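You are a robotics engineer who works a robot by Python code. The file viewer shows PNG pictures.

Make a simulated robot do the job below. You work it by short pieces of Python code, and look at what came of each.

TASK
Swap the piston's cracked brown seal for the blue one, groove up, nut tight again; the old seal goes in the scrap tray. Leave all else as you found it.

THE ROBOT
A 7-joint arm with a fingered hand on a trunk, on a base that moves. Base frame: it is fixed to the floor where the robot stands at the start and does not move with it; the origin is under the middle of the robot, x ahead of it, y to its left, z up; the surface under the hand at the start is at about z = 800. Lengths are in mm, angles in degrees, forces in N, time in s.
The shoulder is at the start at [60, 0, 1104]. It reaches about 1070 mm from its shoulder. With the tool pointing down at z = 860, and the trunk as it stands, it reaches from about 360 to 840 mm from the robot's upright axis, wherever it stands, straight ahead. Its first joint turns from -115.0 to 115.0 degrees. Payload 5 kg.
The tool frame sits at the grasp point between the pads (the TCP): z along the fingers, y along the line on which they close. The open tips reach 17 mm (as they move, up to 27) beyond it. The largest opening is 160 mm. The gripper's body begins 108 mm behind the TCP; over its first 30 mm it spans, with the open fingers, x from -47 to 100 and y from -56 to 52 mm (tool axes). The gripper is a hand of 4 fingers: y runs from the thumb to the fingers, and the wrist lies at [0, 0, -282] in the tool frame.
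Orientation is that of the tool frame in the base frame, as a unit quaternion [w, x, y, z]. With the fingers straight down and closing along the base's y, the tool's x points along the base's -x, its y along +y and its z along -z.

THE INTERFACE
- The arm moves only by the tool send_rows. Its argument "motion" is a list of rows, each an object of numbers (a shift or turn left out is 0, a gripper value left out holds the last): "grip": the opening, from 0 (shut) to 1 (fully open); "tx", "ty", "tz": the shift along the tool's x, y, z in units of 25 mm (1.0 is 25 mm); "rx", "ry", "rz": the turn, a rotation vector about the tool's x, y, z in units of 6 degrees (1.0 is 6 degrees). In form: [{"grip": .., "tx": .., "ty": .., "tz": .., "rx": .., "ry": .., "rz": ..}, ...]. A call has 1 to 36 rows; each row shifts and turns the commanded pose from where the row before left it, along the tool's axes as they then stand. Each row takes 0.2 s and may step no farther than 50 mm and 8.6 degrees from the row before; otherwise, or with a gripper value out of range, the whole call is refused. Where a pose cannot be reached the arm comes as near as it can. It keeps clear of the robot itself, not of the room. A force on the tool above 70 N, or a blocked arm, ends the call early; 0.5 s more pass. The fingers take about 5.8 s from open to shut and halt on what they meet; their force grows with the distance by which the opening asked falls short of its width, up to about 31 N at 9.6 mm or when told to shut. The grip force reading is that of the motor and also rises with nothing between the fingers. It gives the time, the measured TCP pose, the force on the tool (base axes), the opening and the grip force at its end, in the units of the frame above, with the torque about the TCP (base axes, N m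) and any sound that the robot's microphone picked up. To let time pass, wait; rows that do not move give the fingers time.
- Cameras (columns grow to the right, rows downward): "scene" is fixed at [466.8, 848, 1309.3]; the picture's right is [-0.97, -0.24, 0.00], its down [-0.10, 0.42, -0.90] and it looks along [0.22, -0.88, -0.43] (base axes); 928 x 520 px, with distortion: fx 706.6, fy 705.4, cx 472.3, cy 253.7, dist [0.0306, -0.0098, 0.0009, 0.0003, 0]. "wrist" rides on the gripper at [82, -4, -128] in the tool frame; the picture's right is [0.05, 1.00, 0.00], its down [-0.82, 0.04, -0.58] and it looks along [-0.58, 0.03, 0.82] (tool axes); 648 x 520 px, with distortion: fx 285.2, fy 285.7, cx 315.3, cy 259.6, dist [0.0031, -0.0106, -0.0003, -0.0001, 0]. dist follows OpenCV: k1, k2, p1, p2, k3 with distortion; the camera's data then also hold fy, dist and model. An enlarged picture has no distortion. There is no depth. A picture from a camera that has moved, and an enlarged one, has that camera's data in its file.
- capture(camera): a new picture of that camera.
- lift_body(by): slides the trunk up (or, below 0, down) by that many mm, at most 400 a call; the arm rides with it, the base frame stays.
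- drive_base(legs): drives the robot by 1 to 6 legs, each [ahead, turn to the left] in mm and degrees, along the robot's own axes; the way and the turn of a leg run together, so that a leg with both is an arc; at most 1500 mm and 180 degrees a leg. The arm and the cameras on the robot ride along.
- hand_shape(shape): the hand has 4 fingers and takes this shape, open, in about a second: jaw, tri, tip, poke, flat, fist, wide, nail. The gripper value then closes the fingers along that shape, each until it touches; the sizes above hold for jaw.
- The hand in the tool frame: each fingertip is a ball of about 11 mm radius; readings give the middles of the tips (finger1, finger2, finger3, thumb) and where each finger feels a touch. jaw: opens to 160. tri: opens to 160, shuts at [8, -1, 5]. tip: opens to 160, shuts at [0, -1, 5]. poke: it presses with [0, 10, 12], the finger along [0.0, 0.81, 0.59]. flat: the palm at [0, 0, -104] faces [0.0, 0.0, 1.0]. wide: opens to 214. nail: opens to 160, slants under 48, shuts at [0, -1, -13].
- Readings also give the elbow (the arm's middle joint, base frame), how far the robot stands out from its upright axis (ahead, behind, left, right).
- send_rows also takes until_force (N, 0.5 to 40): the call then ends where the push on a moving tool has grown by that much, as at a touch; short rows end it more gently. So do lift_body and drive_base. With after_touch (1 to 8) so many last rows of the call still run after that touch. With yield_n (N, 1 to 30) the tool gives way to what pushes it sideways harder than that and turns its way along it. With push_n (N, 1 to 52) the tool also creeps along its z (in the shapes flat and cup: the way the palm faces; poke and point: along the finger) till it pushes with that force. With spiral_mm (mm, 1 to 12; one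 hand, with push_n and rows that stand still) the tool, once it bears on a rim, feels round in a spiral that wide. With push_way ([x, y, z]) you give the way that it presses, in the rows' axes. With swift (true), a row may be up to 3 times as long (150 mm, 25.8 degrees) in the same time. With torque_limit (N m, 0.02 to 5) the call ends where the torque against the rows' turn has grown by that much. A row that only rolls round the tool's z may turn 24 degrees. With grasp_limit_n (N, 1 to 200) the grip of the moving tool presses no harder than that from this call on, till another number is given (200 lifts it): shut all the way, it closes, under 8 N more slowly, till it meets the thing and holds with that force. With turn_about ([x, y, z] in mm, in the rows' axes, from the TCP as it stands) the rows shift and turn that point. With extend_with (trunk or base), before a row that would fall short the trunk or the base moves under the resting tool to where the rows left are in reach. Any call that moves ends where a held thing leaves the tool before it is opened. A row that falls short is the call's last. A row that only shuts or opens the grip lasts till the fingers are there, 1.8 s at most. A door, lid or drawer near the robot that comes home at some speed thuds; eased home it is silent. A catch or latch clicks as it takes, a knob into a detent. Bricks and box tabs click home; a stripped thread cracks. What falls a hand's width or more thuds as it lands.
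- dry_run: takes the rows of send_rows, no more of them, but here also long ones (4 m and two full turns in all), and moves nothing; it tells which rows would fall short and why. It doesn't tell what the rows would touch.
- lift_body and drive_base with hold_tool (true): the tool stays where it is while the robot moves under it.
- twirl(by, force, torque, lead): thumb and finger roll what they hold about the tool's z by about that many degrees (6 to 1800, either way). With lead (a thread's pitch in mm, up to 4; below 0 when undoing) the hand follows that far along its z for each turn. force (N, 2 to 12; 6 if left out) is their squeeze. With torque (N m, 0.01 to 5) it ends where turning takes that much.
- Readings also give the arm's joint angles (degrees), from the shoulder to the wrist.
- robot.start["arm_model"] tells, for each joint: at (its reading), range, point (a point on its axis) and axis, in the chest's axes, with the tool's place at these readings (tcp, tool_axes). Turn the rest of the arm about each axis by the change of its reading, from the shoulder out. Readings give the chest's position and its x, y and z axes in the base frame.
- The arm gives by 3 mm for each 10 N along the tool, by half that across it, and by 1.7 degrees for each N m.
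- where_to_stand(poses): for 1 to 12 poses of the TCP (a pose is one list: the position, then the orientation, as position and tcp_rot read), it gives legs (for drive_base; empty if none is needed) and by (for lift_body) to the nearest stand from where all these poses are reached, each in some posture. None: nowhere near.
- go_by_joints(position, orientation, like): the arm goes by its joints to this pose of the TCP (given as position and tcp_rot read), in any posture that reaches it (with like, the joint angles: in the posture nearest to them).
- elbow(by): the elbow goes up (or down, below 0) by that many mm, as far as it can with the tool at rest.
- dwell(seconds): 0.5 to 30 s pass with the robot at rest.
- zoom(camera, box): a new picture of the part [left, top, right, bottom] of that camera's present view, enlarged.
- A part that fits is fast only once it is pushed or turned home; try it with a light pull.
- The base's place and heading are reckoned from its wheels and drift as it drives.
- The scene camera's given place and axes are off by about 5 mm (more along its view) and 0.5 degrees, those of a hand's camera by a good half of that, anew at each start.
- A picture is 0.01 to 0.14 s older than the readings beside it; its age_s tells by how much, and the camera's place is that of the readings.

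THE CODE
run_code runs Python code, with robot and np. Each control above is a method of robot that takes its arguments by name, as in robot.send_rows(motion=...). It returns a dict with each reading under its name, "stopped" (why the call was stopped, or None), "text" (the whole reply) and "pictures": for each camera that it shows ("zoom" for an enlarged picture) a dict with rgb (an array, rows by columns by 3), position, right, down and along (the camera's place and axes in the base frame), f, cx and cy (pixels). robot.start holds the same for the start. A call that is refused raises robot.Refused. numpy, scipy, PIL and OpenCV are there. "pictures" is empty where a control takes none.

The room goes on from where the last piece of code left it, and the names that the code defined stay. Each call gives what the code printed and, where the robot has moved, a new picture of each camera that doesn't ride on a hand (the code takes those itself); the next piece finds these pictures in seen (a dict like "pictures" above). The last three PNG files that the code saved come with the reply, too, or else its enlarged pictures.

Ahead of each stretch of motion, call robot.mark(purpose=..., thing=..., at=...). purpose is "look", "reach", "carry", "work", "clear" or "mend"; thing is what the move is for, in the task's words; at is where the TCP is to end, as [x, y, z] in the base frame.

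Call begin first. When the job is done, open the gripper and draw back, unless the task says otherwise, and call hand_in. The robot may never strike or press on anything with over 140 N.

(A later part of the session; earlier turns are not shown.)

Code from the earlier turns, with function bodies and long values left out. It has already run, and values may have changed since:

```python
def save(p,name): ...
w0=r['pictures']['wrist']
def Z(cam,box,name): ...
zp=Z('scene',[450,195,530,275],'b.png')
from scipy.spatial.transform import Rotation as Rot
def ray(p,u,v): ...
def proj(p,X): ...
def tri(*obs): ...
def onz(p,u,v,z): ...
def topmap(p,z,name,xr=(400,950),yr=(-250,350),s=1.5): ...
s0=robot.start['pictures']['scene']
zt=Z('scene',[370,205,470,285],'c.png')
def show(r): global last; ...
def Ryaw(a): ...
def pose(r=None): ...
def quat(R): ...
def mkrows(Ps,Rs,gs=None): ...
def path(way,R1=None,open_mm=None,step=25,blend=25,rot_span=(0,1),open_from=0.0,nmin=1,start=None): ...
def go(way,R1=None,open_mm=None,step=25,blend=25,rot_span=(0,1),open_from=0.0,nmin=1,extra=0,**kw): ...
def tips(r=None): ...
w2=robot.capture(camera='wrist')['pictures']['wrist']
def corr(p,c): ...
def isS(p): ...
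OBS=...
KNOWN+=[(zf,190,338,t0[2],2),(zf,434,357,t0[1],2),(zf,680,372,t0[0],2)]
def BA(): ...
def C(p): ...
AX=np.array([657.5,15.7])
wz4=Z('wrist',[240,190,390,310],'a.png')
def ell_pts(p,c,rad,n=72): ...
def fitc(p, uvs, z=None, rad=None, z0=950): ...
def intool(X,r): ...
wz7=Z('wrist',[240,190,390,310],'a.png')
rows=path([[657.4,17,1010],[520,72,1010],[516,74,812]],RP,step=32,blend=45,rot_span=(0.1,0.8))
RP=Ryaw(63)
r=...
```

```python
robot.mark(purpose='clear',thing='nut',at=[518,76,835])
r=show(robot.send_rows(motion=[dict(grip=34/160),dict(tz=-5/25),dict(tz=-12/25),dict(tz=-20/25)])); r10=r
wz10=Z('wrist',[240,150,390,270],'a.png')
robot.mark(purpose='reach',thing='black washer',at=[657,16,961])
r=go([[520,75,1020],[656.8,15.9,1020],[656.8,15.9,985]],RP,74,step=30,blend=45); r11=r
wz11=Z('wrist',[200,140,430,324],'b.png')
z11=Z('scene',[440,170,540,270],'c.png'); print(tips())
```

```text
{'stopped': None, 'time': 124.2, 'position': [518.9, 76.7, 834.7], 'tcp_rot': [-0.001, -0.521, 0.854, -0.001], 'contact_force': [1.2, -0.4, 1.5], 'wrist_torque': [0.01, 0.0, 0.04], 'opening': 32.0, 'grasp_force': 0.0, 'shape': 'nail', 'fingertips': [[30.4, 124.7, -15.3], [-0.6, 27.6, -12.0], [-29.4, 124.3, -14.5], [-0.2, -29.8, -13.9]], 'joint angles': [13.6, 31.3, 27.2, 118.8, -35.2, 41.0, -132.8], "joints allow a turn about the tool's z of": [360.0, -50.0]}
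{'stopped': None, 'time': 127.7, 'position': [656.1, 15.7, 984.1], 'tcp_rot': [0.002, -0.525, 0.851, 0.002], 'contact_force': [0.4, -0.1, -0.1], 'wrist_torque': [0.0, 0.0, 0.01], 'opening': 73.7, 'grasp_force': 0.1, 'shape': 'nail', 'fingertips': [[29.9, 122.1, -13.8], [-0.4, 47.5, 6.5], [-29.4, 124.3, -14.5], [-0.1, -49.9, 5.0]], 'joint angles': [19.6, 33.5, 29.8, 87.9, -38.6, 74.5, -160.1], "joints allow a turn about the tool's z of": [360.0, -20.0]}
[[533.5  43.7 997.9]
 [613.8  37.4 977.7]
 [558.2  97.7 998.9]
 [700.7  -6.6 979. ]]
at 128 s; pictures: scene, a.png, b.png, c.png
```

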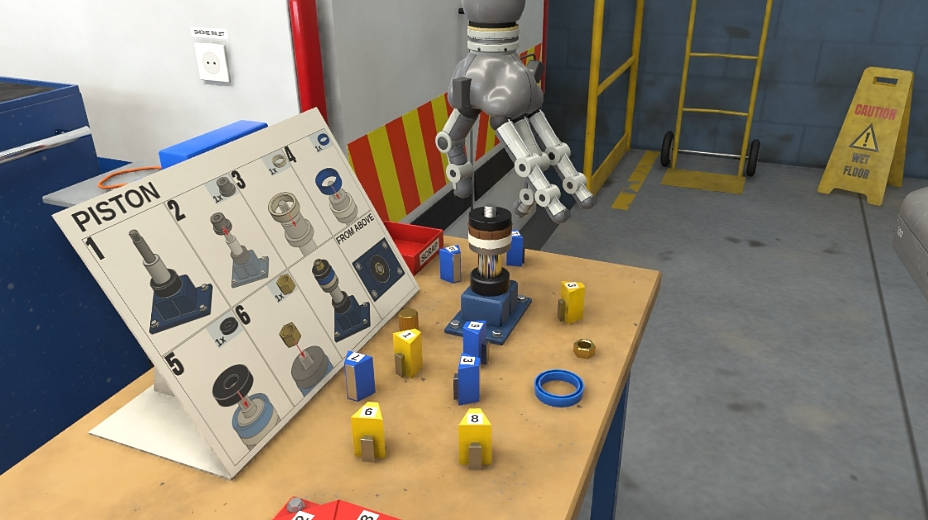

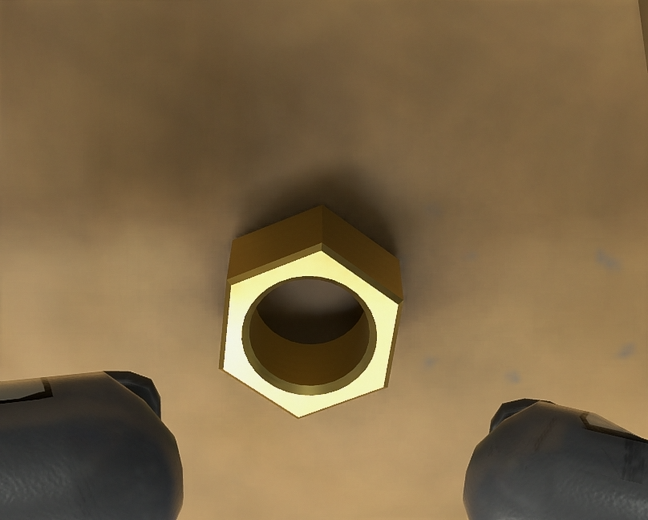

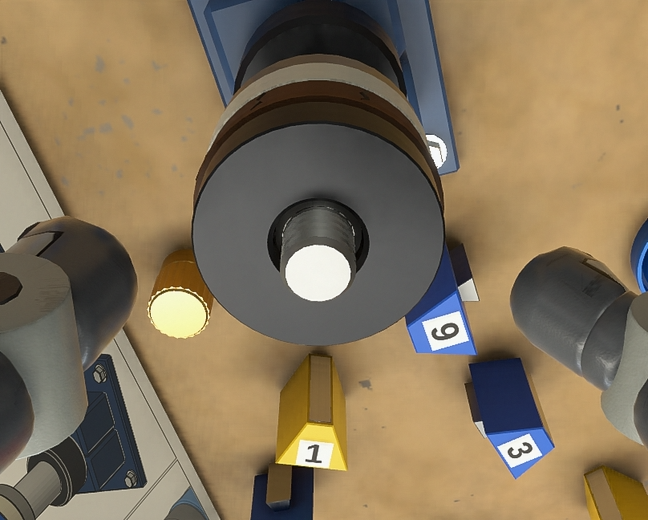

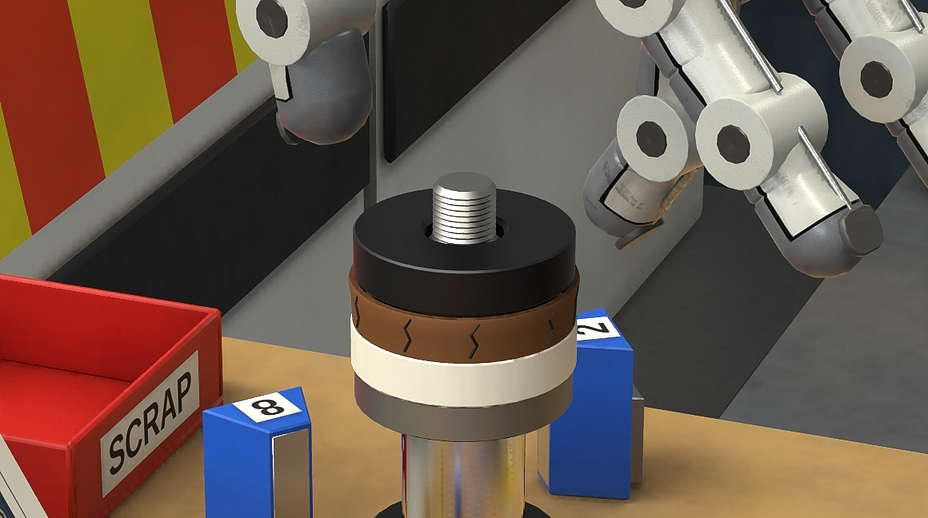

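```python
print(proj(C(wz11),[[657.3,15.5,971.6],[751.8,83.7,836.1]]),proj(C(z11),tips()),proj(C(wz11),tips()))
OBS['rod']+=[(wz11,317,272),(wz4,333,327)]; OBS['cap'].append((wz11,178,311))
t11=tips(r11); KNOWN+=[(z11,326,98,t11[3],1.2),(z11,625,195,t11[1],1.2)]
cs,cw=BA()
print('washer',fitc(C(wz11),[(319,124),(193,228),(444,240),(318,345),(230,312),(405,314)],z=959))
print('nut',fitc(C(wz10),[(322,242),(403,302),(389,387),(298,418),(219,369),(227,283)],rad=13.856))
def zat(p,u,v,ax,rad):
    o,d=ray(p,u,v); a=d[:2]@d[:2]; b=2*d[:2]@(o[:2]-ax); c=(o[:2]-ax)@(o[:2]-ax)-rad**2
    t=(-b-np.sqrt(b*b-4*a*c))/2/a; return round(o[2]+t*d[2],1)
print([zat(C(zp),465,v,AX,rr) for v,rr in[(178,27.7),(232,27.7),(237,29),(292,28),(346,28.3),(388,27)]])
```

```text
[[324.87705582 278.79085875]
 [182.70829137 314.37042186]] [[958.60885463 164.72417147]
 [621.52568305 205.11891241]
 [820.73609469 237.33496982]
 [320.71271014 108.3433773 ]] [[1100.23303749  240.101287  ]
 [ 567.23398744  306.61567808]
 [ 934.26983084  501.06206732]
 [  76.11751325  285.40441124]]
cs [-0.5  -1.98  1.98 -0.29 -0.41  0.13] [2.1  2.56 3.46 0.17 0.14 0.18]
cw [-1.22 -0.94 -2.84 -0.05  0.09 -0.23] [0.52 0.54 1.07 0.13 0.1  0.16]
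cost 15.951285260994307 59
rod [658.9  15.7 969.3] [0.4 0.4 0.7]
seal [541.3 161.5 812.3] [0.9 0.9 1.1]
spot [514.7 182.4 799.9] [1.  1.1 1.5]
b1 [636.1  69.4 813.5] [0.7 0.8 1.1]
b2 [695.7  61.  813.4] [0.8 1.1 1.4]
b3 [621.9 -29.4 813.9] [0.7 0.8 1.2]
cap [753.4  83.8 833.6] [0.6 0.6 1.1]
c1 [609.3 -38.1 808.7] [0.7 0.8 1.3]
n141 [648.3  24.7 969.9] [0.5 0.5 0.7]
n201 [646.3  10.9 969.8] [0.5 0.5 0.8]
n81 [660.9  29.9 970.3] [0.5 0.5 0.8]
[ 0.6 -1.6  1.2 -1.3 -0.4  0.5  0.4  0.4  0.2 -0.1  0.4  0.1  1.  -1.1
  0.1  0.6  0.5  0.7]
washer (array([658.64,  14.35, 959.  ]), np.float64(26.66), np.float64(0.09))
nut (array([522.2 ,  75.71, 813.36]), np.float64(13.86), np.float64(0.15))
[np.float64(956.8), np.float64(945.3), np.float64(944.8), np.float64(932.4), np.float64(920.8), np.float64(910.8)]
at 128 s; pictures: none, as the robot has not moved
```

```python
AX=np.array([658.9,15.7])
Wc=fitc(C(wz11),[(319,124),(193,228),(444,240),(318,345),(230,312),(405,314)],z=956.8); print(Wc,onz(C(wz11),317,272,969.3))
T=np.r_[659.0,15.3,0]-RP.apply([-0.2,-0.8,0])
robot.mark(purpose='reach',thing='black washer',at=[T[0],T[1],958.5])
r=show(robot.hand_shape(shape='tip'))
rows=path([[T[0],T[1],958.3]],RP,66,nmin=14,start=pose(r11))
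r=show(robot.send_rows(motion=rows)); r12=r
wz12=Z('wrist',[200,140,430,324],'b.png')
z12=Z('scene',[440,170,540,270],'c.png'); print(tips())
```

```text
(array([659.15,  15.46, 956.8 ]), np.float64(27.04), np.float64(0.09)) [659.1  15.  969.3]
{'stopped': None, 'time': 128.6, 'position': [656.3, 16.0, 984.4], 'tcp_rot': [0.002, -0.525, 0.851, 0.001], 'contact_force': [-0.1, -0.1, 0.0], 'wrist_torque': [-0.01, 0.02, 0.01], 'opening': 159.8, 'grasp_force': 0.1, 'shape': 'tip', 'fingertips': [[29.9, 122.1, -13.8], [0.5, 90.9, 5.6], [-29.4, 124.3, -14.5], [-0.4, -91.2, 5.2]], 'joint angles': [19.6, 33.4, 29.9, 87.9, -38.5, 74.5, -160.0]}
{'stopped': None, 'time': 131.8, 'position': [657.0, 14.5, 959.1], 'tcp_rot': [0.0, -0.521, 0.853, -0.004], 'contact_force': [1.0, 0.3, -0.1], 'wrist_torque': [0.01, 0.0, 0.0], 'opening': 65.4, 'grasp_force': 0.1, 'shape': 'tip', 'fingertips': [[29.2, 125.1, -14.3], [0.3, 42.7, 6.4], [-30.1, 123.6, -13.1], [-0.1, -46.0, 4.3]], 'joint angles': [19.0, 35.2, 29.1, 89.0, -38.9, 71.2, -157.5], "joints allow a turn about the tool's z of": [360.0, -20.0]}
[[532.3  45.7 972.7]
 [618.9  33.7 952.4]
 [560.7  97.8 971.2]
 [698.   -6.4 955.1]]
at 132 s; pictures: scene, b.png, c.png
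```

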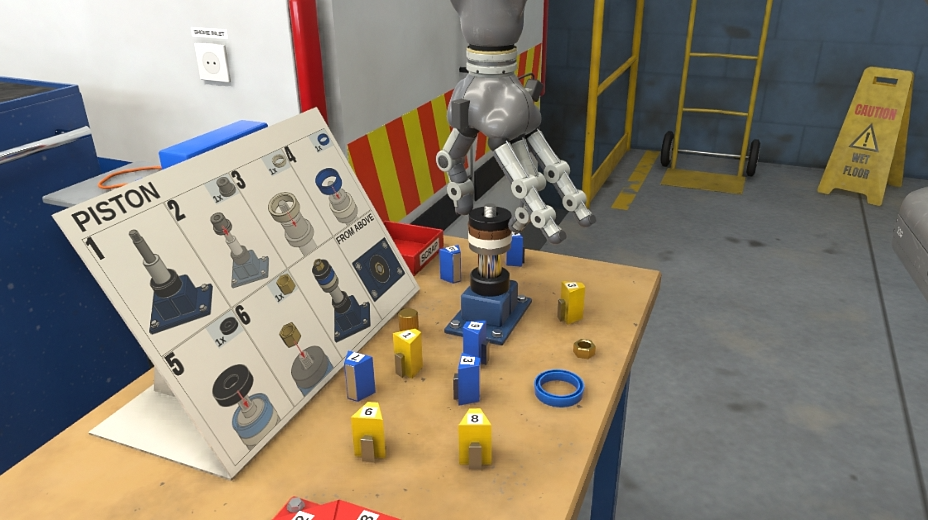

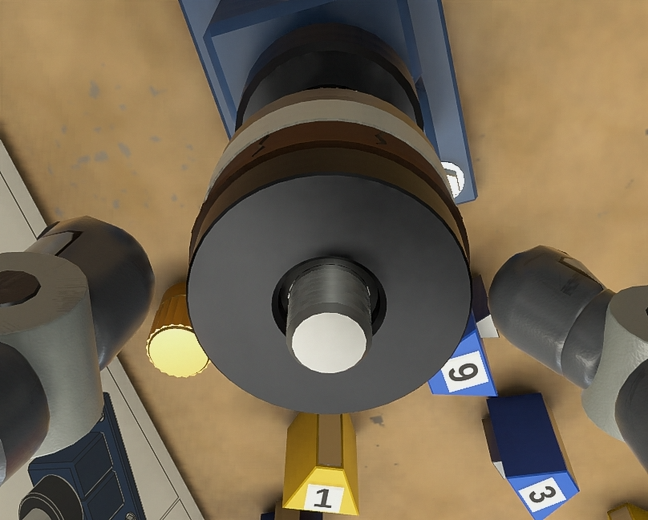

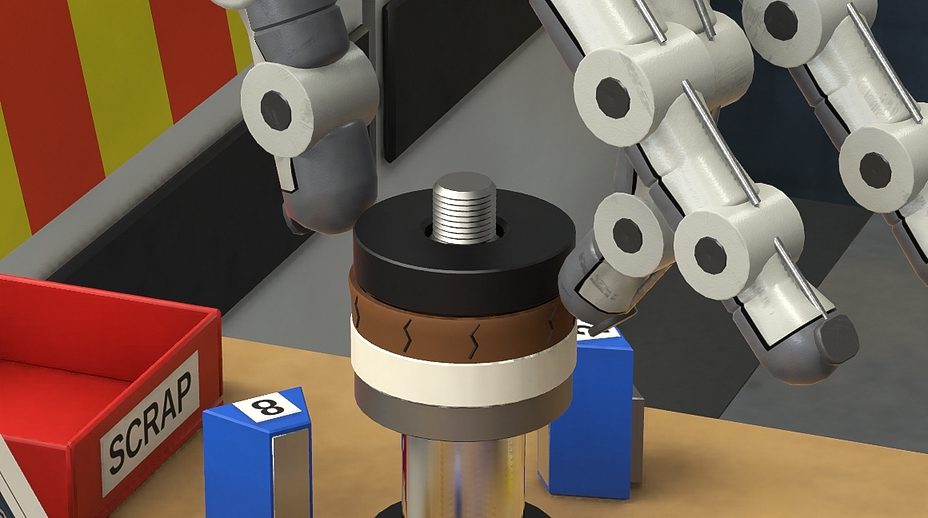

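```python
rim=[(330,176),(188,290),(472,300),(329,413),(230,378),(428,381)]
a=fitc(C(wz12),rim,rad=27.1); print(a,intool(a[0],r12)); a=fitc(C(wz12),rim,z=956.8); print(a,intool(a[0],r12))
print(intool(onz(C(wz12),329,342,969.3),r12))
p,R=pose(r12)
for u,v,z in[(154,283,4.8),(489,300,6.3)]: print(intool(onz(C(wz12),u,v,p[2]-z),r12))
print(proj(C(z12),tips()))
```

```text
(array([657.69,  15.34, 958.24]), np.float64(27.1), np.float64(0.14)) [-1.07 -0.22  0.86]
(array([658.07,  16.2 , 956.8 ]), np.float64(27.4), np.float64(0.14)) [-2.01 -0.16  2.29]
[ -1.62  -0.45 -10.2 ]
[ -0.3  -34.67   5.04]
[-1.17 31.54  6.08]
[[961.94789071 261.96291688]
 [607.07736761 286.71467837]
 [809.04514479 344.92666085]
 [337.38900814 188.52335516]]
at 132 s; pictures: none, as the robot has not moved
```

```python
r=show(robot.send_rows(motion=[dict(tx=-1.0/25,ty=1.3/25,tz=0.5/25,grip=60/160),dict(grip=44/160),dict(tx=0),dict(tx=0)],grasp_limit_n=12)); r13=r
wz13=Z('wrist',[200,140,430,324],'b.png')
z13=Z('scene',[440,170,540,270],'c.png'); print(tips())
```

```text
{'stopped': None, 'time': 133.7, 'position': [657.3, 15.1, 959.1], 'tcp_rot': [0.001, -0.521, 0.853, -0.003], 'contact_force': [0.0, -0.3, 0.1], 'mean force': [0.17, 0.17, 0.22], 'wrist_torque': [-0.03, 0.03, -0.01], 'opening': 49.6, 'grasp_force': 12.1, 'shape': 'tip', 'fingertips': [[30.0, 105.9, -0.9], [0.5, 34.7, 6.0], [-30.4, 107.1, -0.9], [0.1, -38.2, 4.1]], 'touch': [None, [0.4, 26.8, 6.1], None, [-2.3, -28.3, 4.7]], 'joint angles': [19.1, 35.0, 29.1, 89.2, -38.8, 71.1, -157.3], "joints allow a turn about the tool's z of": [360.0, -20.0]}
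[[549.4  36.8 959.4]
 [626.2  30.5 952.9]
 [575.9  91.1 959.3]
 [691.3  -2.4 955.2]]
at 134 s; pictures: scene, b.png, c.png
```

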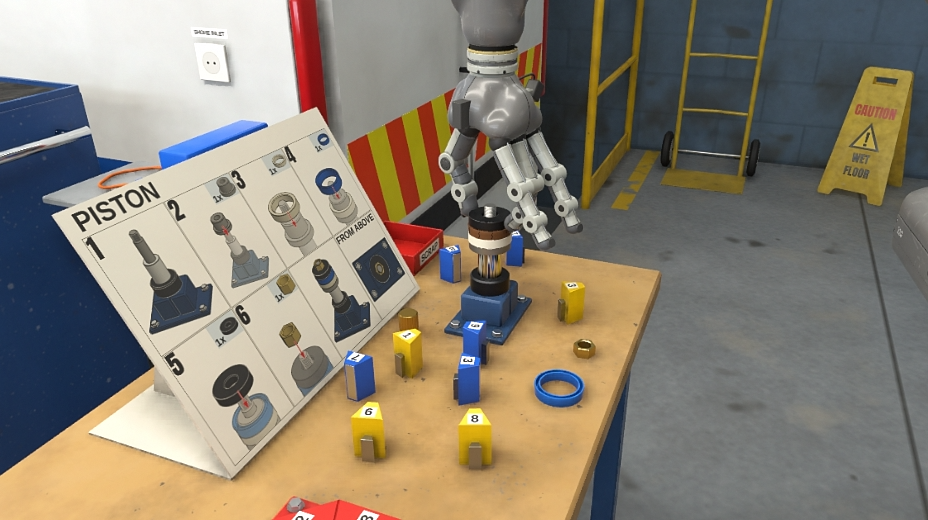

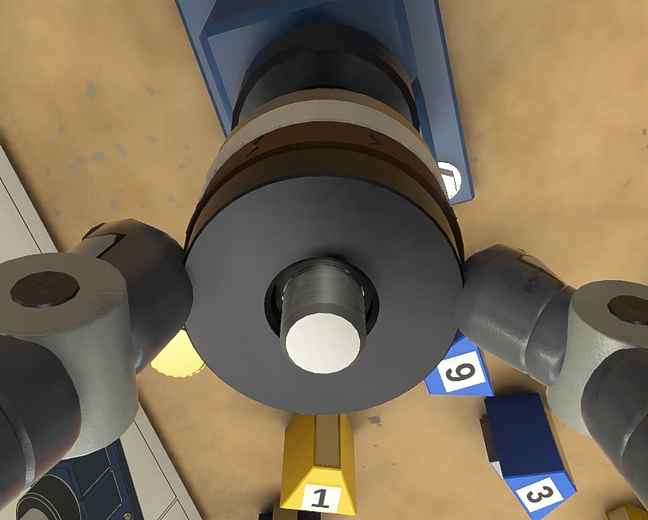

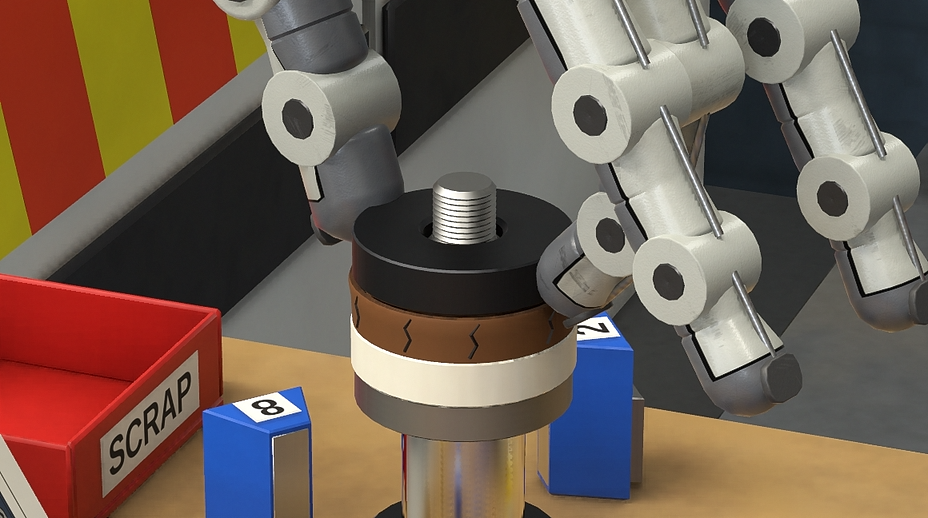

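```python
robot.mark(purpose='carry',thing='black washer',at=[505,-95,816])
r=show(robot.send_rows(motion=[dict(tz=-d/25) for d in(2,4,6,7,8,8,7)])); r14=r
wz14=Z('wrist',[200,140,430,324],'b.png')
z14=Z('scene',[440,160,540,260],'c.png')
```

```text
{'stopped': None, 'time': 135.6, 'position': [657.6, 15.1, 1000.7], 'tcp_rot': [0.001, -0.521, 0.853, -0.003], 'contact_force': [-0.8, -0.3, -1.8], 'wrist_torque': [-0.02, -0.01, 0.0], 'opening': 49.8, 'grasp_force': 11.6, 'shape': 'tip', 'fingertips': [[29.8, 94.4, 4.0], [0.5, 34.7, 6.0], [-29.0, 102.8, 1.1], [0.1, -38.2, 4.1]], 'touch': [None, [0.6, 26.9, 6.1], None, [-2.3, -28.1, 3.6]], 'joint angles': [19.3, 32.5, 29.7, 86.6, -39.1, 76.9, -160.7], "joints allow a turn about the tool's z of": [360.0, -20.0]}
at 136 s; pictures: scene, b.png, c.png
```

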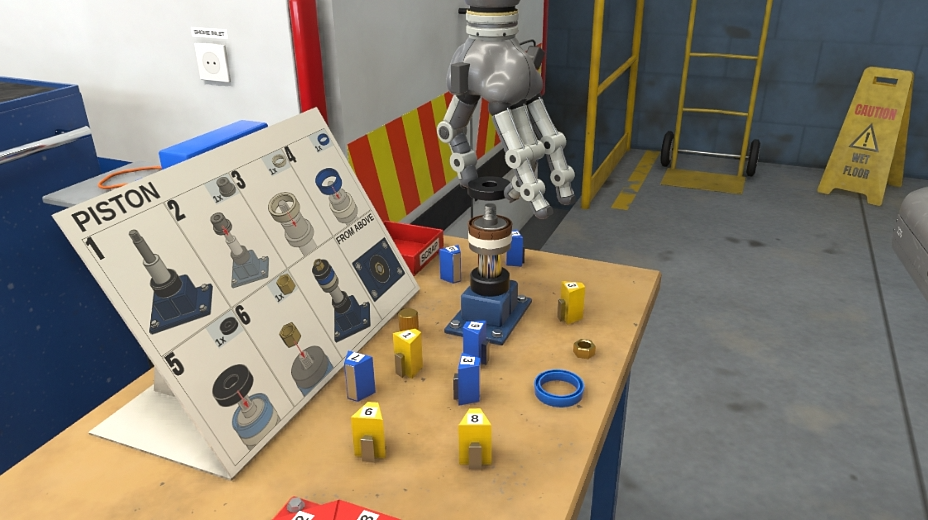

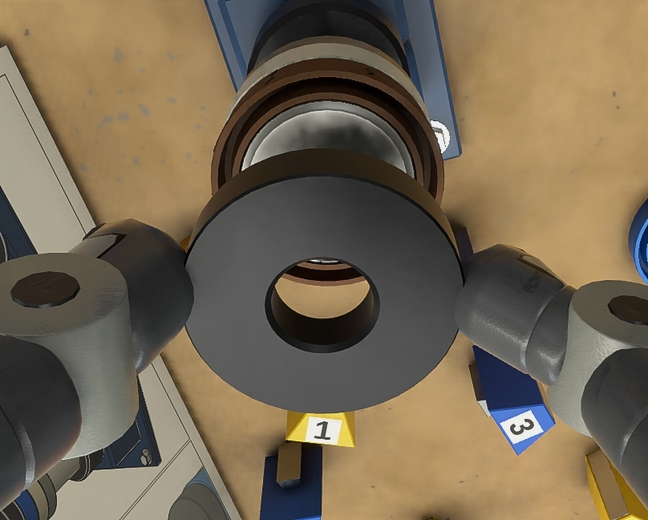

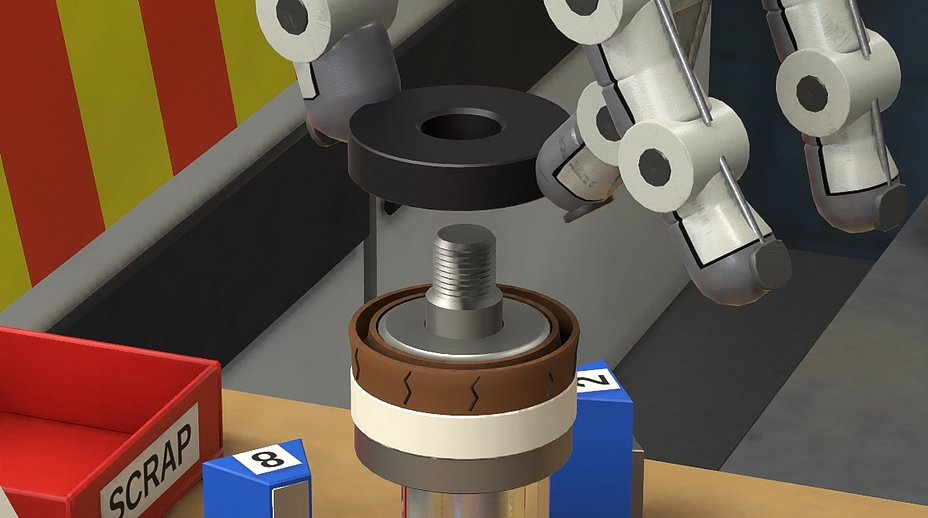

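```python
RW=Ryaw(52)
robot.mark(purpose='carry',thing='black washer',at=[505,-105,816])
r=go([[510,-100,1003],[505,-105,828]],RW,step=32,blend=70,rot_span=(0.0,0.6))
if r['stopped'] is None and r['grasp_force']>2:
    p,R=pose(); r=go([[p[0],p[1],811]],None,step=2.2,until_force=2.0); r15=r
    wz15=Z('wrist',[200,140,430,324],'b.png')
z15=Z('scene',[560,230,670,320],'c.png')
zh=Z('scene',[450,190,530,270],'a.png')
```

```text
{'stopped': None, 'time': 138.8, 'position': [503.3, -105.1, 827.1], 'tcp_rot': [-0.005, -0.439, 0.898, 0.0], 'contact_force': [-0.5, 0.1, -3.4], 'wrist_torque': [0.01, 0.05, 0.02], 'opening': 49.8, 'grasp_force': 12.1, 'shape': 'tip', 'fingertips': [[29.8, 94.4, 4.0], [0.5, 34.7, 6.0], [-29.0, 102.8, 1.1], [0.1, -38.2, 4.1]], 'touch': [None, [-0.2, 26.5, 5.3], None, [-1.9, -27.9, 3.6]], 'joint angles': [32.0, 30.5, 21.8, 120.3, -30.5, 38.4, -147.4], "joints allow a turn about the tool's z of": [360.0, -40.0]}
{'stopped': "stopped in row 8: the force on the tool changed by as much as was asked; the commanded pose now lies on the row's line, as far along as the tool got", 'time': 140.8, 'position': [504.0, -102.8, 818.4], 'tcp_rot': [-0.003, -0.439, 0.899, 0.0], 'contact_force': [-0.3, -0.3, -1.8], 'wrist_torque': [0.01, -0.03, -0.03], 'opening': 49.8, 'grasp_force': 12.2, 'shape': 'tip', 'fingertips': [[29.8, 94.4, 4.0], [0.5, 34.7, 6.0], [-29.0, 102.8, 1.1], [0.1, -38.2, 4.1]], 'touch': [None, [0.6, 27.4, 6.4], None, [-2.0, -28.0, 4.9]], 'joint angles': [31.4, 31.4, 21.3, 120.4, -30.9, 37.2, -146.3], "joints allow a turn about the tool's z of": [360.0, -50.0], 'stopped in row 8': "the force on the tool changed by as much as was asked; the commanded pose now lies on the row's line, as far along as the tool got"}
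at 141 s; pictures: scene, b.png, c.png, a.png
```

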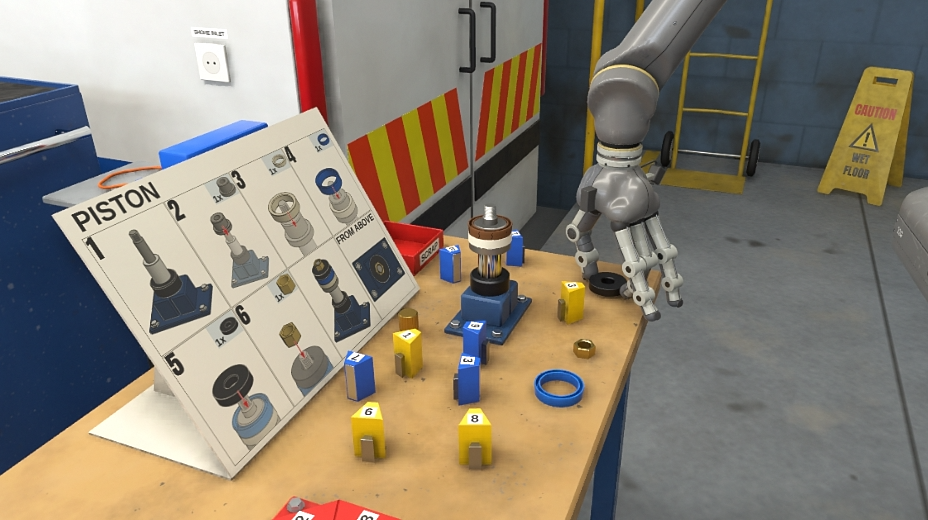

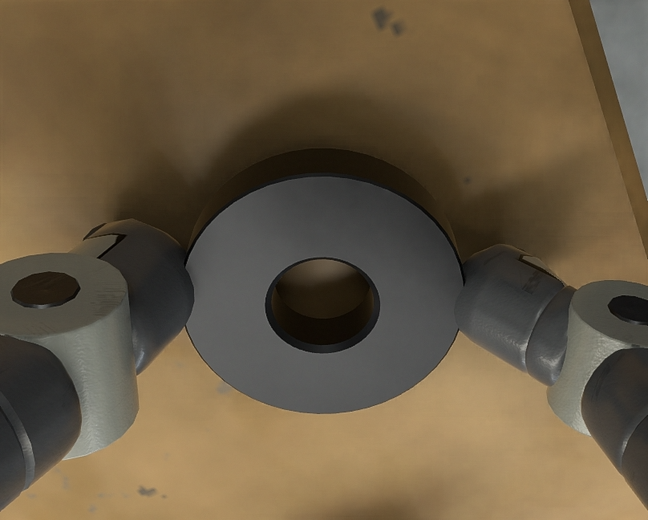

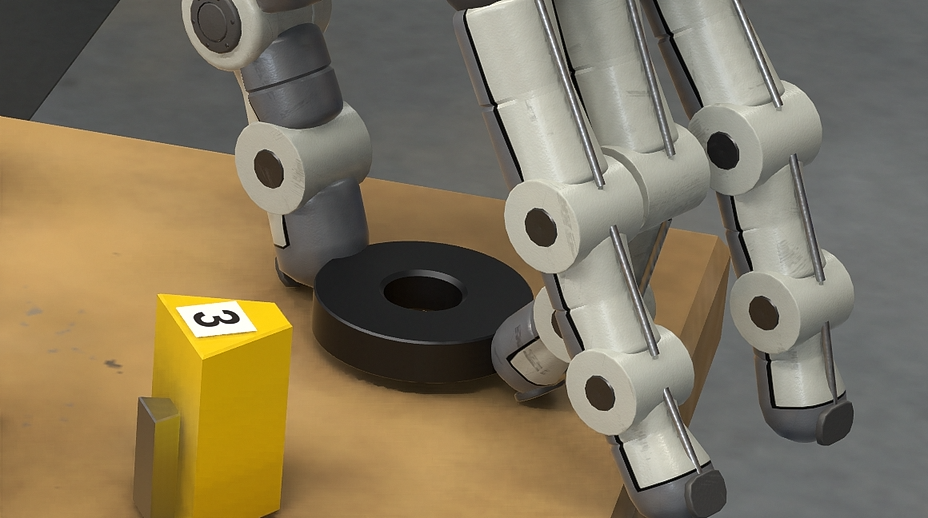

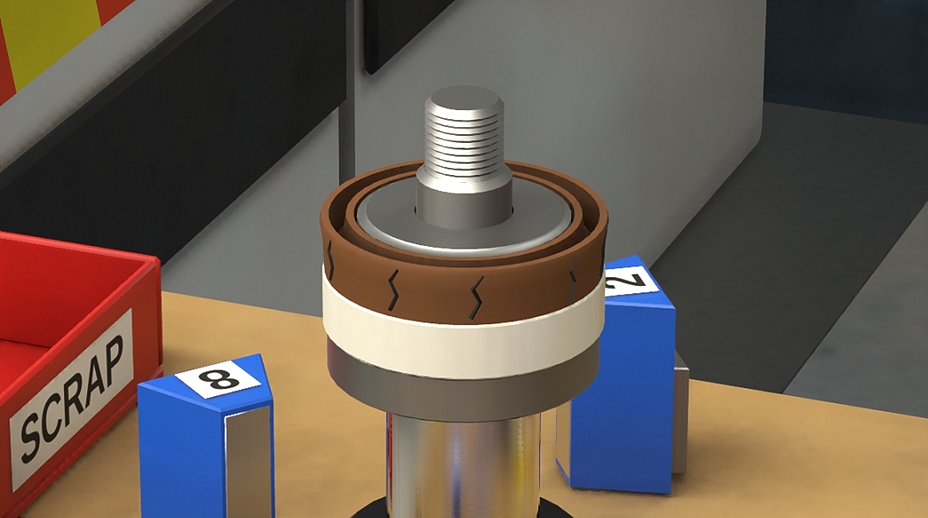

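```python
robot.mark(purpose='clear',thing='black washer',at=[504,-104,855])
r=show(robot.send_rows(motion=[dict(grip=68/160),dict(tz=-5/25),dict(tz=-12/25),dict(tz=-20/25)])); r16=r
wz16=Z('wrist',[200,110,430,294],'a.png')
RB=Ryaw(-30)
T=np.r_[658.5,15.7,0]-RB.apply([-0.5,-1.0,0])
robot.mark(purpose='reach',thing='cracked brown seal',at=[T[0],T[1],946.5])
r=go([[510,-100,1020],[T[0],T[1],1020],[T[0],T[1],968]],RB,72,step=30,blend=50,rot_span=(0.1,0.9)); r17=r
wz17=Z('wrist',[200,140,430,324],'b.png')
z17=Z('scene',[440,170,540,270],'c.png'); print(tips(),T)
```

```text
{'stopped': None, 'time': 142.9, 'position': [504.6, -102.1, 856.7], 'tcp_rot': [-0.002, -0.439, 0.899, -0.001], 'contact_force': [0.1, 1.2, 1.1], 'wrist_torque': [-0.01, -0.02, 0.06], 'opening': 68.2, 'grasp_force': 0.0, 'shape': 'tip', 'fingertips': [[30.2, 123.8, -14.2], [0.0, 43.9, 6.3], [-29.7, 123.2, -12.9], [0.4, -47.3, 4.1]], 'joint angles': [33.5, 27.1, 23.8, 119.9, -29.4, 42.6, -150.2], "joints allow a turn about the tool's z of": [360.0, -40.0]}
{'stopped': None, 'time': 147.0, 'position': [657.8, 16.1, 967.0], 'tcp_rot': [0.0, 0.258, 0.966, 0.002], 'contact_force': [0.7, -0.2, -0.9], 'wrist_torque': [0.0, -0.01, 0.01], 'opening': 71.2, 'grasp_force': 0.1, 'shape': 'tip', 'fingertips': [[29.9, 123.5, -13.0], [0.6, 46.3, 6.0], [-29.7, 123.2, -12.9], [0.0, -48.2, 3.6]], 'joint angles': [10.6, 32.7, 16.7, 88.4, -29.7, 71.0, -71.1], "joints allow a turn about the tool's z of": [350.0, -110.0]}
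[[693.4 138.  980.5]
 [680.4  56.6 961.2]
 [745.  108.  980.3]
 [633.8 -25.7 963.2]] [658.5669873  16.8160254   0.       ]
at 147 s; pictures: scene, a.png, b.png, c.png
```

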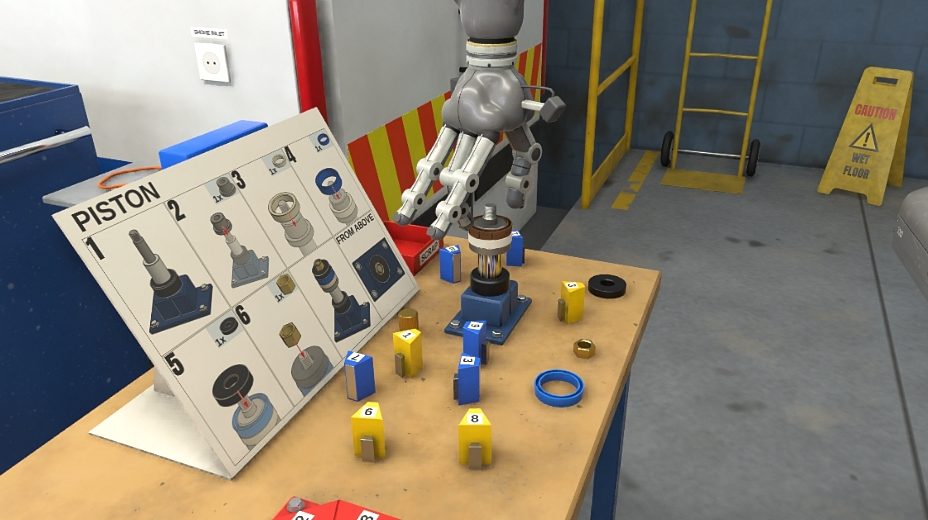

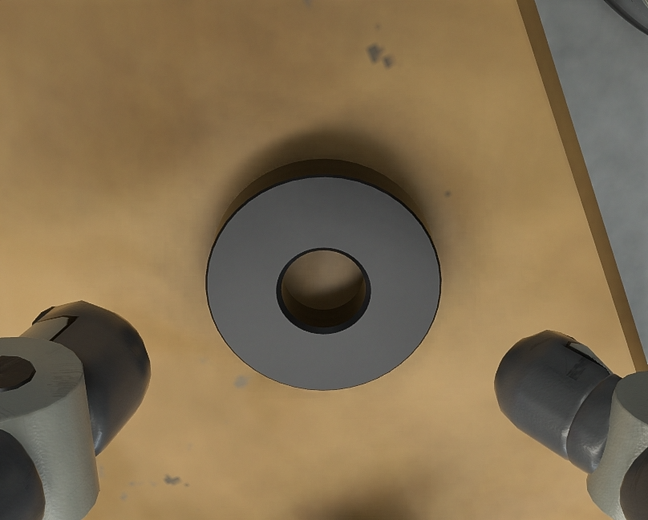

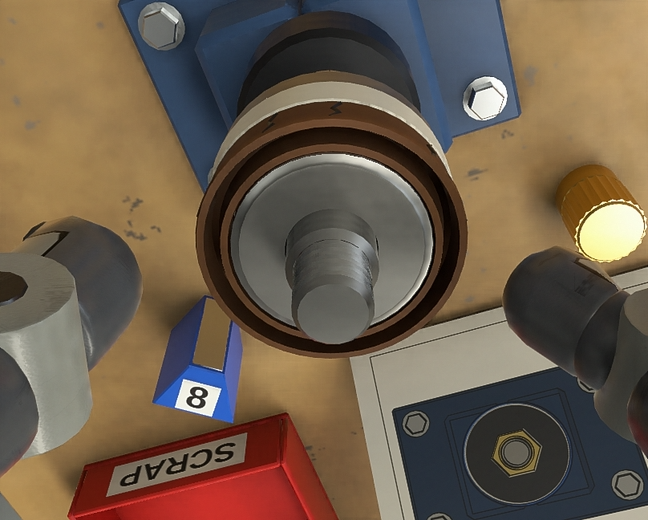

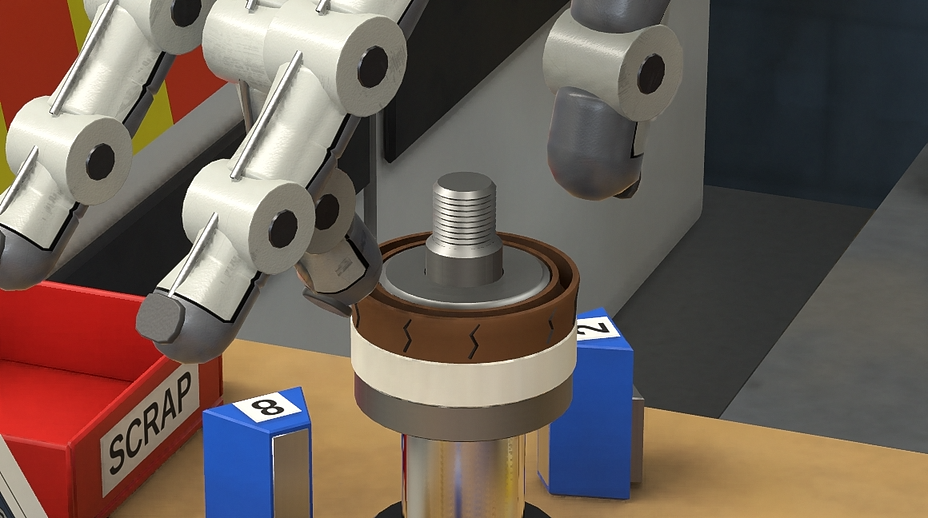

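```python
OBS['rod'].append((wz17,333,313)); OBS['cap'].append((wz17,611,231)); OBS['b2'].append((wz17,487,100))
t17=tips(r17); KNOWN+=[(z17,595,152,t17[3],1.2)]
cs,cw=BA()
rim=[(333,120),(196,232),(467,240),(331,357),(236,322),(428,322)]
a=fitc(C(wz17),rim,z=944.8); print(a,intool(a[0],r17)); print(intool(onz(C(wz17),333,313,969.3),r17))
print('washer at grasp',intool(onz(C(wz13),322,343,969.3),r13))
print('washer on table',fitc(C(wz16),[(324,176),(206,280),(441,285),(323,390),(240,357),(406,358)],rad=27.3))
b0=onz(C(s0),419,289,800); print(b0, onz(C(s0),232,477,800))
o,d=ray(C(s0),317,108); n=np.array([0.139,0.99,0]); print('board top corner',o+d*((b0-o)@n)/(d@n))
print('tray rim',[onz(C(zt),u,v,834) for u,v in[(424,328),(610,160),(239,101)]],tri((C(zt),424,328),(C(wz17),281,465)),tri((C(zt),610,160),(C(wz17),69,515)))
```

```text
cs [-1.23 -2.7   1.46 -0.37 -0.36  0.09] [2.06 2.49 3.31 0.16 0.13 0.17]
cw [-0.58 -0.55 -2.84  0.    0.1  -0.1 ] [0.46 0.5  0.9  0.13 0.09 0.14]
cost 21.973255748537532 67
rod [658.6  16.5 969.1] [0.3 0.3 0.6]
seal [541.  162.7 812.6] [0.7 0.8 1.1]
spot [514.5 183.7 800.3] [0.8 0.9 1.4]
b1 [635.8  70.4 813.5] [0.6 0.6 1.1]
b2 [695.   62.1 813.3] [0.6 0.6 1.1]
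b3 [621.5 -28.4 813.8] [0.5 0.7 1.1]
cap [753.1  84.7 833.3] [0.5 0.5 1. ]
c1 [608.9 -37.  808.5] [0.5 0.7 1.2]
n141 [648.2  25.5 969.8] [0.4 0.4 0.7]
n201 [646.2  11.7 969.7] [0.4 0.4 0.7]
n81 [660.8  30.7 970.2] [0.5 0.5 0.7]
[ 0.7 -1.7  1.3 -1.5 -1.4  0.1  0.6  0.4  0.3 -0.1  0.5  0.1  0.1 -1.5
  0.1  0.2  0.5  0.4  0.1  0.1]
(array([657.53,  16.96, 944.8 ]), np.float64(28.59), np.float64(0.17)) [ 0.64  0.53 22.2 ]
[ 0.75  0.5  -2.3 ]
washer at grasp [ -1.83  -1.25 -10.2 ]
washer on table (array([ 504.25, -102.58,  813.72]), np.float64(27.3), np.float64(0.12))
[780.4 -38.7 800. ] [839.  379.5 800. ]
board top corner [ 928.54600163  -59.5002972  1061.50300346]
tray rim [array([801.1, -79.9, 834. ]), array([ 786.2, -185.4,  834. ]), array([ 893. , -198.9,  834. ])] (array([800.5, -78.4, 834.6]), [0.1, 0.1]) (array([ 784.9, -183.5,  834.2]), [1.0, 1.0])
at 147 s; pictures: none, as the robot has not moved
```

```python
rows=[dict(tx=0.5/25,ty=0.8/25,tz=6/25),dict(tx=0.5/25,ty=0.8/25,tz=8/25,grip=66/160),dict(tz=5/25),dict(tz=2/25),dict(tz=0),dict(grip=46/160),dict(tx=0),dict(tx=0)]
r=show(robot.send_rows(motion=rows,grasp_limit_n=9)); r18=r
wz18=Z('wrist',[200,140,430,324],'b.png')
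z18=Z('scene',[440,170,540,270],'c.png'); print(tips())
```

```text
{'stopped': None, 'time': 149.9, 'position': [656.2, 16.8, 946.5], 'tcp_rot': [-0.001, 0.258, 0.966, 0.002], 'contact_force': [-1.3, 1.0, 0.0], 'mean force': [0.03, -0.18, -0.05], 'wrist_torque': [-0.04, 0.04, 0.03], 'opening': 52.5, 'grasp_force': 8.4, 'shape': 'tip', 'fingertips': [[29.9, 105.1, -1.2], [0.2, 37.5, 6.6], [-29.9, 104.3, -0.1], [-0.1, -38.9, 4.0]], 'touch': [None, [-0.6, 29.5, 6.3], None, [-0.6, -29.3, 4.1]], 'joint angles': [10.4, 34.1, 16.5, 89.4, -29.3, 68.1, -69.7], "joints allow a turn about the tool's z of": [340.0, -120.0]}
[[682.7 122.8 948.1]
 [674.7  49.4 940. ]
 [734.1  92.3 946.9]
 [636.9 -17.  942.4]]
at 150 s; pictures: scene, b.png, c.png
```

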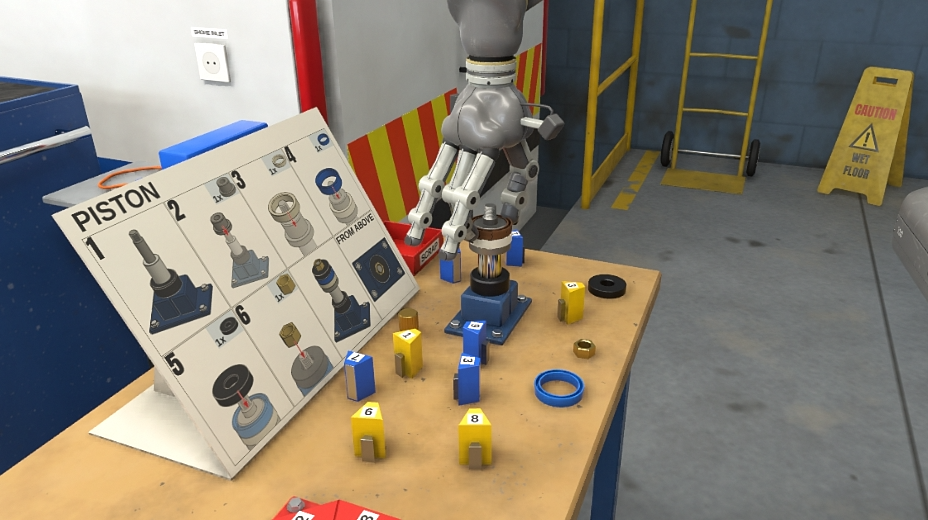

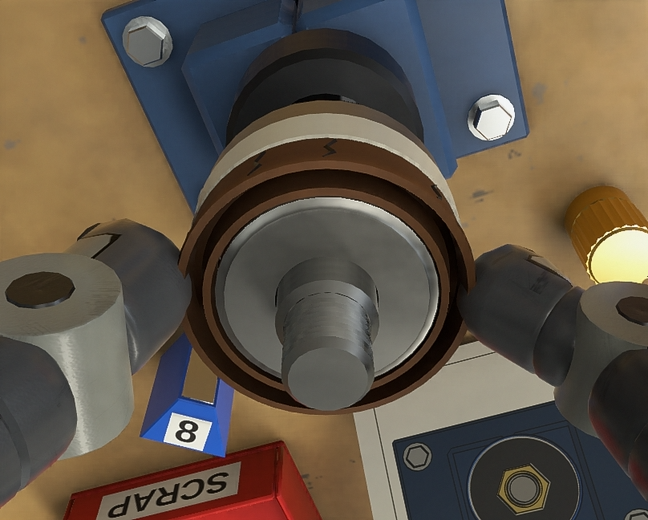

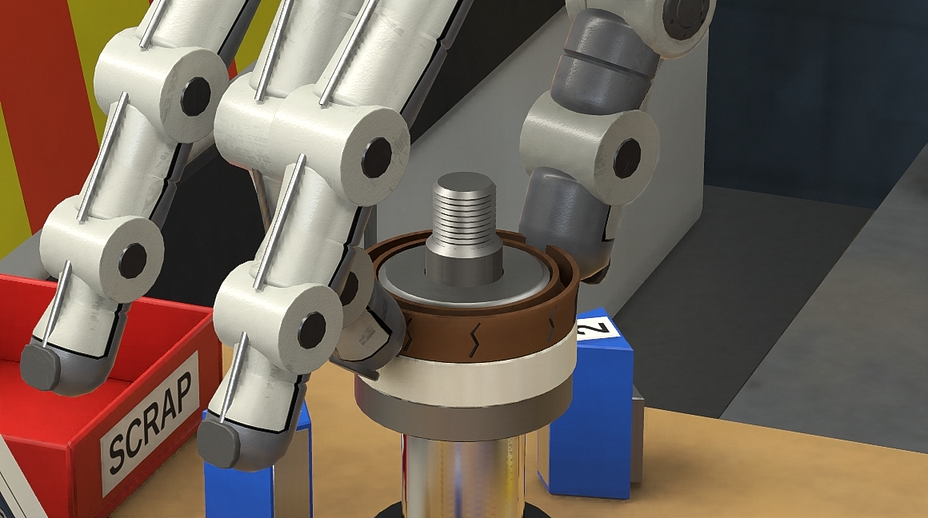

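```python
robot.mark(purpose='carry',thing='cracked brown seal',at=[846,-140,832])
r=show(robot.send_rows(motion=[dict(tz=-d/25) for d in(1.5,2.5,3,3,4,4,4)])); r19=r
wz19=Z('wrist',[200,140,430,324],'b.png')
z19=Z('scene',[440,170,540,270],'c.png')
```

```text
{'stopped': None, 'time': 151.6, 'position': [659.2, 19.0, 969.9], 'tcp_rot': [-0.001, 0.258, 0.966, 0.002], 'contact_force': [0.0, -0.3, -0.6], 'wrist_torque': [0.03, 0.0, -0.02], 'opening': 52.5, 'grasp_force': 9.2, 'shape': 'tip', 'fingertips': [[30.3, 96.5, 4.5], [0.2, 37.5, 6.6], [-30.1, 96.1, 3.9], [-0.1, -38.9, 4.0]], 'touch': [None, [-0.7, 28.3, 6.2], None, [0.3, -29.6, 4.5]], 'joint angles': [10.3, 32.8, 16.7, 87.9, -29.8, 71.4, -71.2], "joints allow a turn about the tool's z of": [340.0, -110.0]}
at 152 s; pictures: scene, b.png, c.png
```

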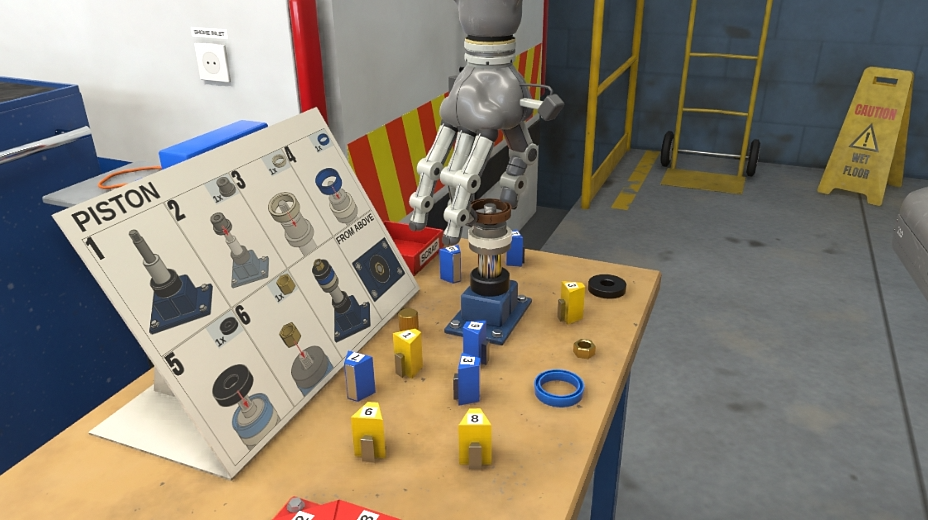

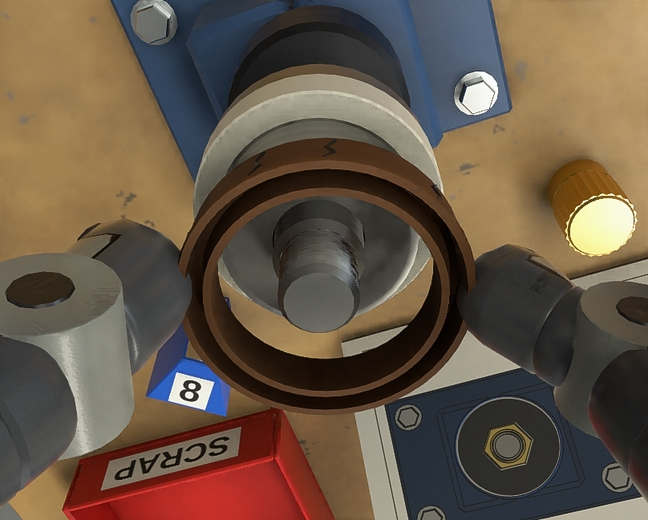

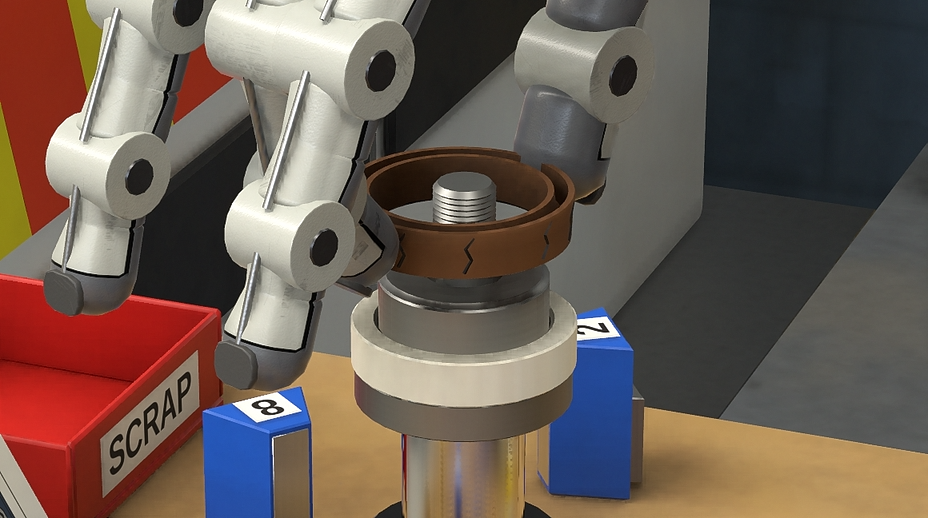

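```python
nB=np.array([0.139,0.990,0]); dB=np.array([0.990,-0.139,0]); B0=np.array([780.4,-38.7,800]); uB=(np.array([928.5,-59.5,1061.5])-B0); LB=np.linalg.norm(uB); uB/=LB
def hand_spheres(opened):
    S=[]
    def cap(a,b,r_):
        for t in np.linspace(0,1,6): S.append((*(np.array(a)*(1-t)+np.array(b)*t),r_))
    for x in(-30,30):
        if opened: cap((x,40,-110),(x,88,-68),15);cap((x,88,-68),(x,110,-38),15);cap((x,110,-38),(x,124,-14),12)
        cap((x,40,-110),(x,78,-58),15);cap((x,78,-58),(x,92,-24),15);cap((x,92,-24),(x,97,4),12)
    cap((0,38,6),(0,58,-16),14);cap((0,58,-16),(0,68,-55),15)
    cap((0,-42,4),(0,-50,-24),14);cap((0,-50,-24),(0,-65,-62),16);cap((0,-65,-62),(0,-40,-110),16)
    cap((0,0,-120),(0,0,-160),58);cap((0,0,-160),(0,0,-340),50);cap((60,-4,-135),(88,-4,-135),22)
    return np.array(S)
def check(rows,opened,start=None):
    p,R=start or pose(); S=hand_spheres(opened); out=[]
    for w in rows:
        p=p+R.apply([w.get('tx',0)*25,w.get('ty',0)*25,w.get('tz',0)*25]); R=R*Rot.from_rotvec(np.radians([w.get('rx',0)*6,w.get('ry',0)*6,w.get('rz',0)*6]))
        X=p+R.apply(S[:,:3]); q=X-B0
        near=np.clip(q@nB,0,420)[:,None]*nB+np.clip(q@uB,0,LB)[:,None]*uB
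        db=(np.linalg.norm(q-near,axis=1)-S[:,3]).min()
        def cyl(c,rad,top): return (np.hypot(np.maximum(np.linalg.norm(X[:,:2]-c,axis=1)-rad,0),np.maximum(X[:,2]-top,0))-S[:,3]).min()
        out.append((*p.round(),round(db),round(min(cyl(AX,29,945),cyl(AX,10,970))),round(min(cyl(c,20,852) for c in[(742,-88),(655,-165),(552,-10),(655,122),(648,198),(607,295)]))))
    print(np.array(out).astype(int)); return p,R
RT=Rot.from_rotvec(-nB*np.radians(10))*Ryaw(-58); print(RT.apply([0,0,1]))
p,R=pose()
wayT=[[p[0],p[1],1010],[700,-90,1010],[830,-172,930],[846,-143,868],[846,-141,850]]
rowsT=path(wayT,RT,step=28,blend=40,rot_span=(0.15,0.7))
check(rowsT,False)
print(robot.dry_run(motion=rowsT+[dict(tz=0.8)])['text'])
```

```text
[ 0.1719122  -0.02413717 -0.98481653]
[[ 659   19  983  132   16  115]
 [ 660   17  998  139   23  131]
 [ 665    2 1008  137   25  141]
 [ 673  -18 1010  129   28  147]
 [ 681  -39 1010  116   39  153]
 [ 690  -63 1010  103   58  145]
 [ 703  -85 1006   84   70  136]
 [ 721 -103  997   61   86  127]
 [ 742 -116  984   40  108  116]
 [ 762 -129  972   34  124  108]
 [ 782 -142  959   15  122  101]
 [ 802 -154  947   14  125   98]
 [ 820 -163  932   21  130   98]
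 [ 833 -163  913   25  125   92]
 [ 839 -155  894   21  114   81]
 [ 843 -148  877   18  104   73]
 [ 846 -143  863   17   97   68]
 [ 846 -141  850   18   93   63]]
every row is in reach
fingertips at the last pose, as now bent (base frame): [[914.0, -67.0, 836.0], [880.0, -125.0, 829.0], [945.0, -119.0, 842.0], [816.0, -165.0, 821.0]]
at 152 s; pictures: scene
```

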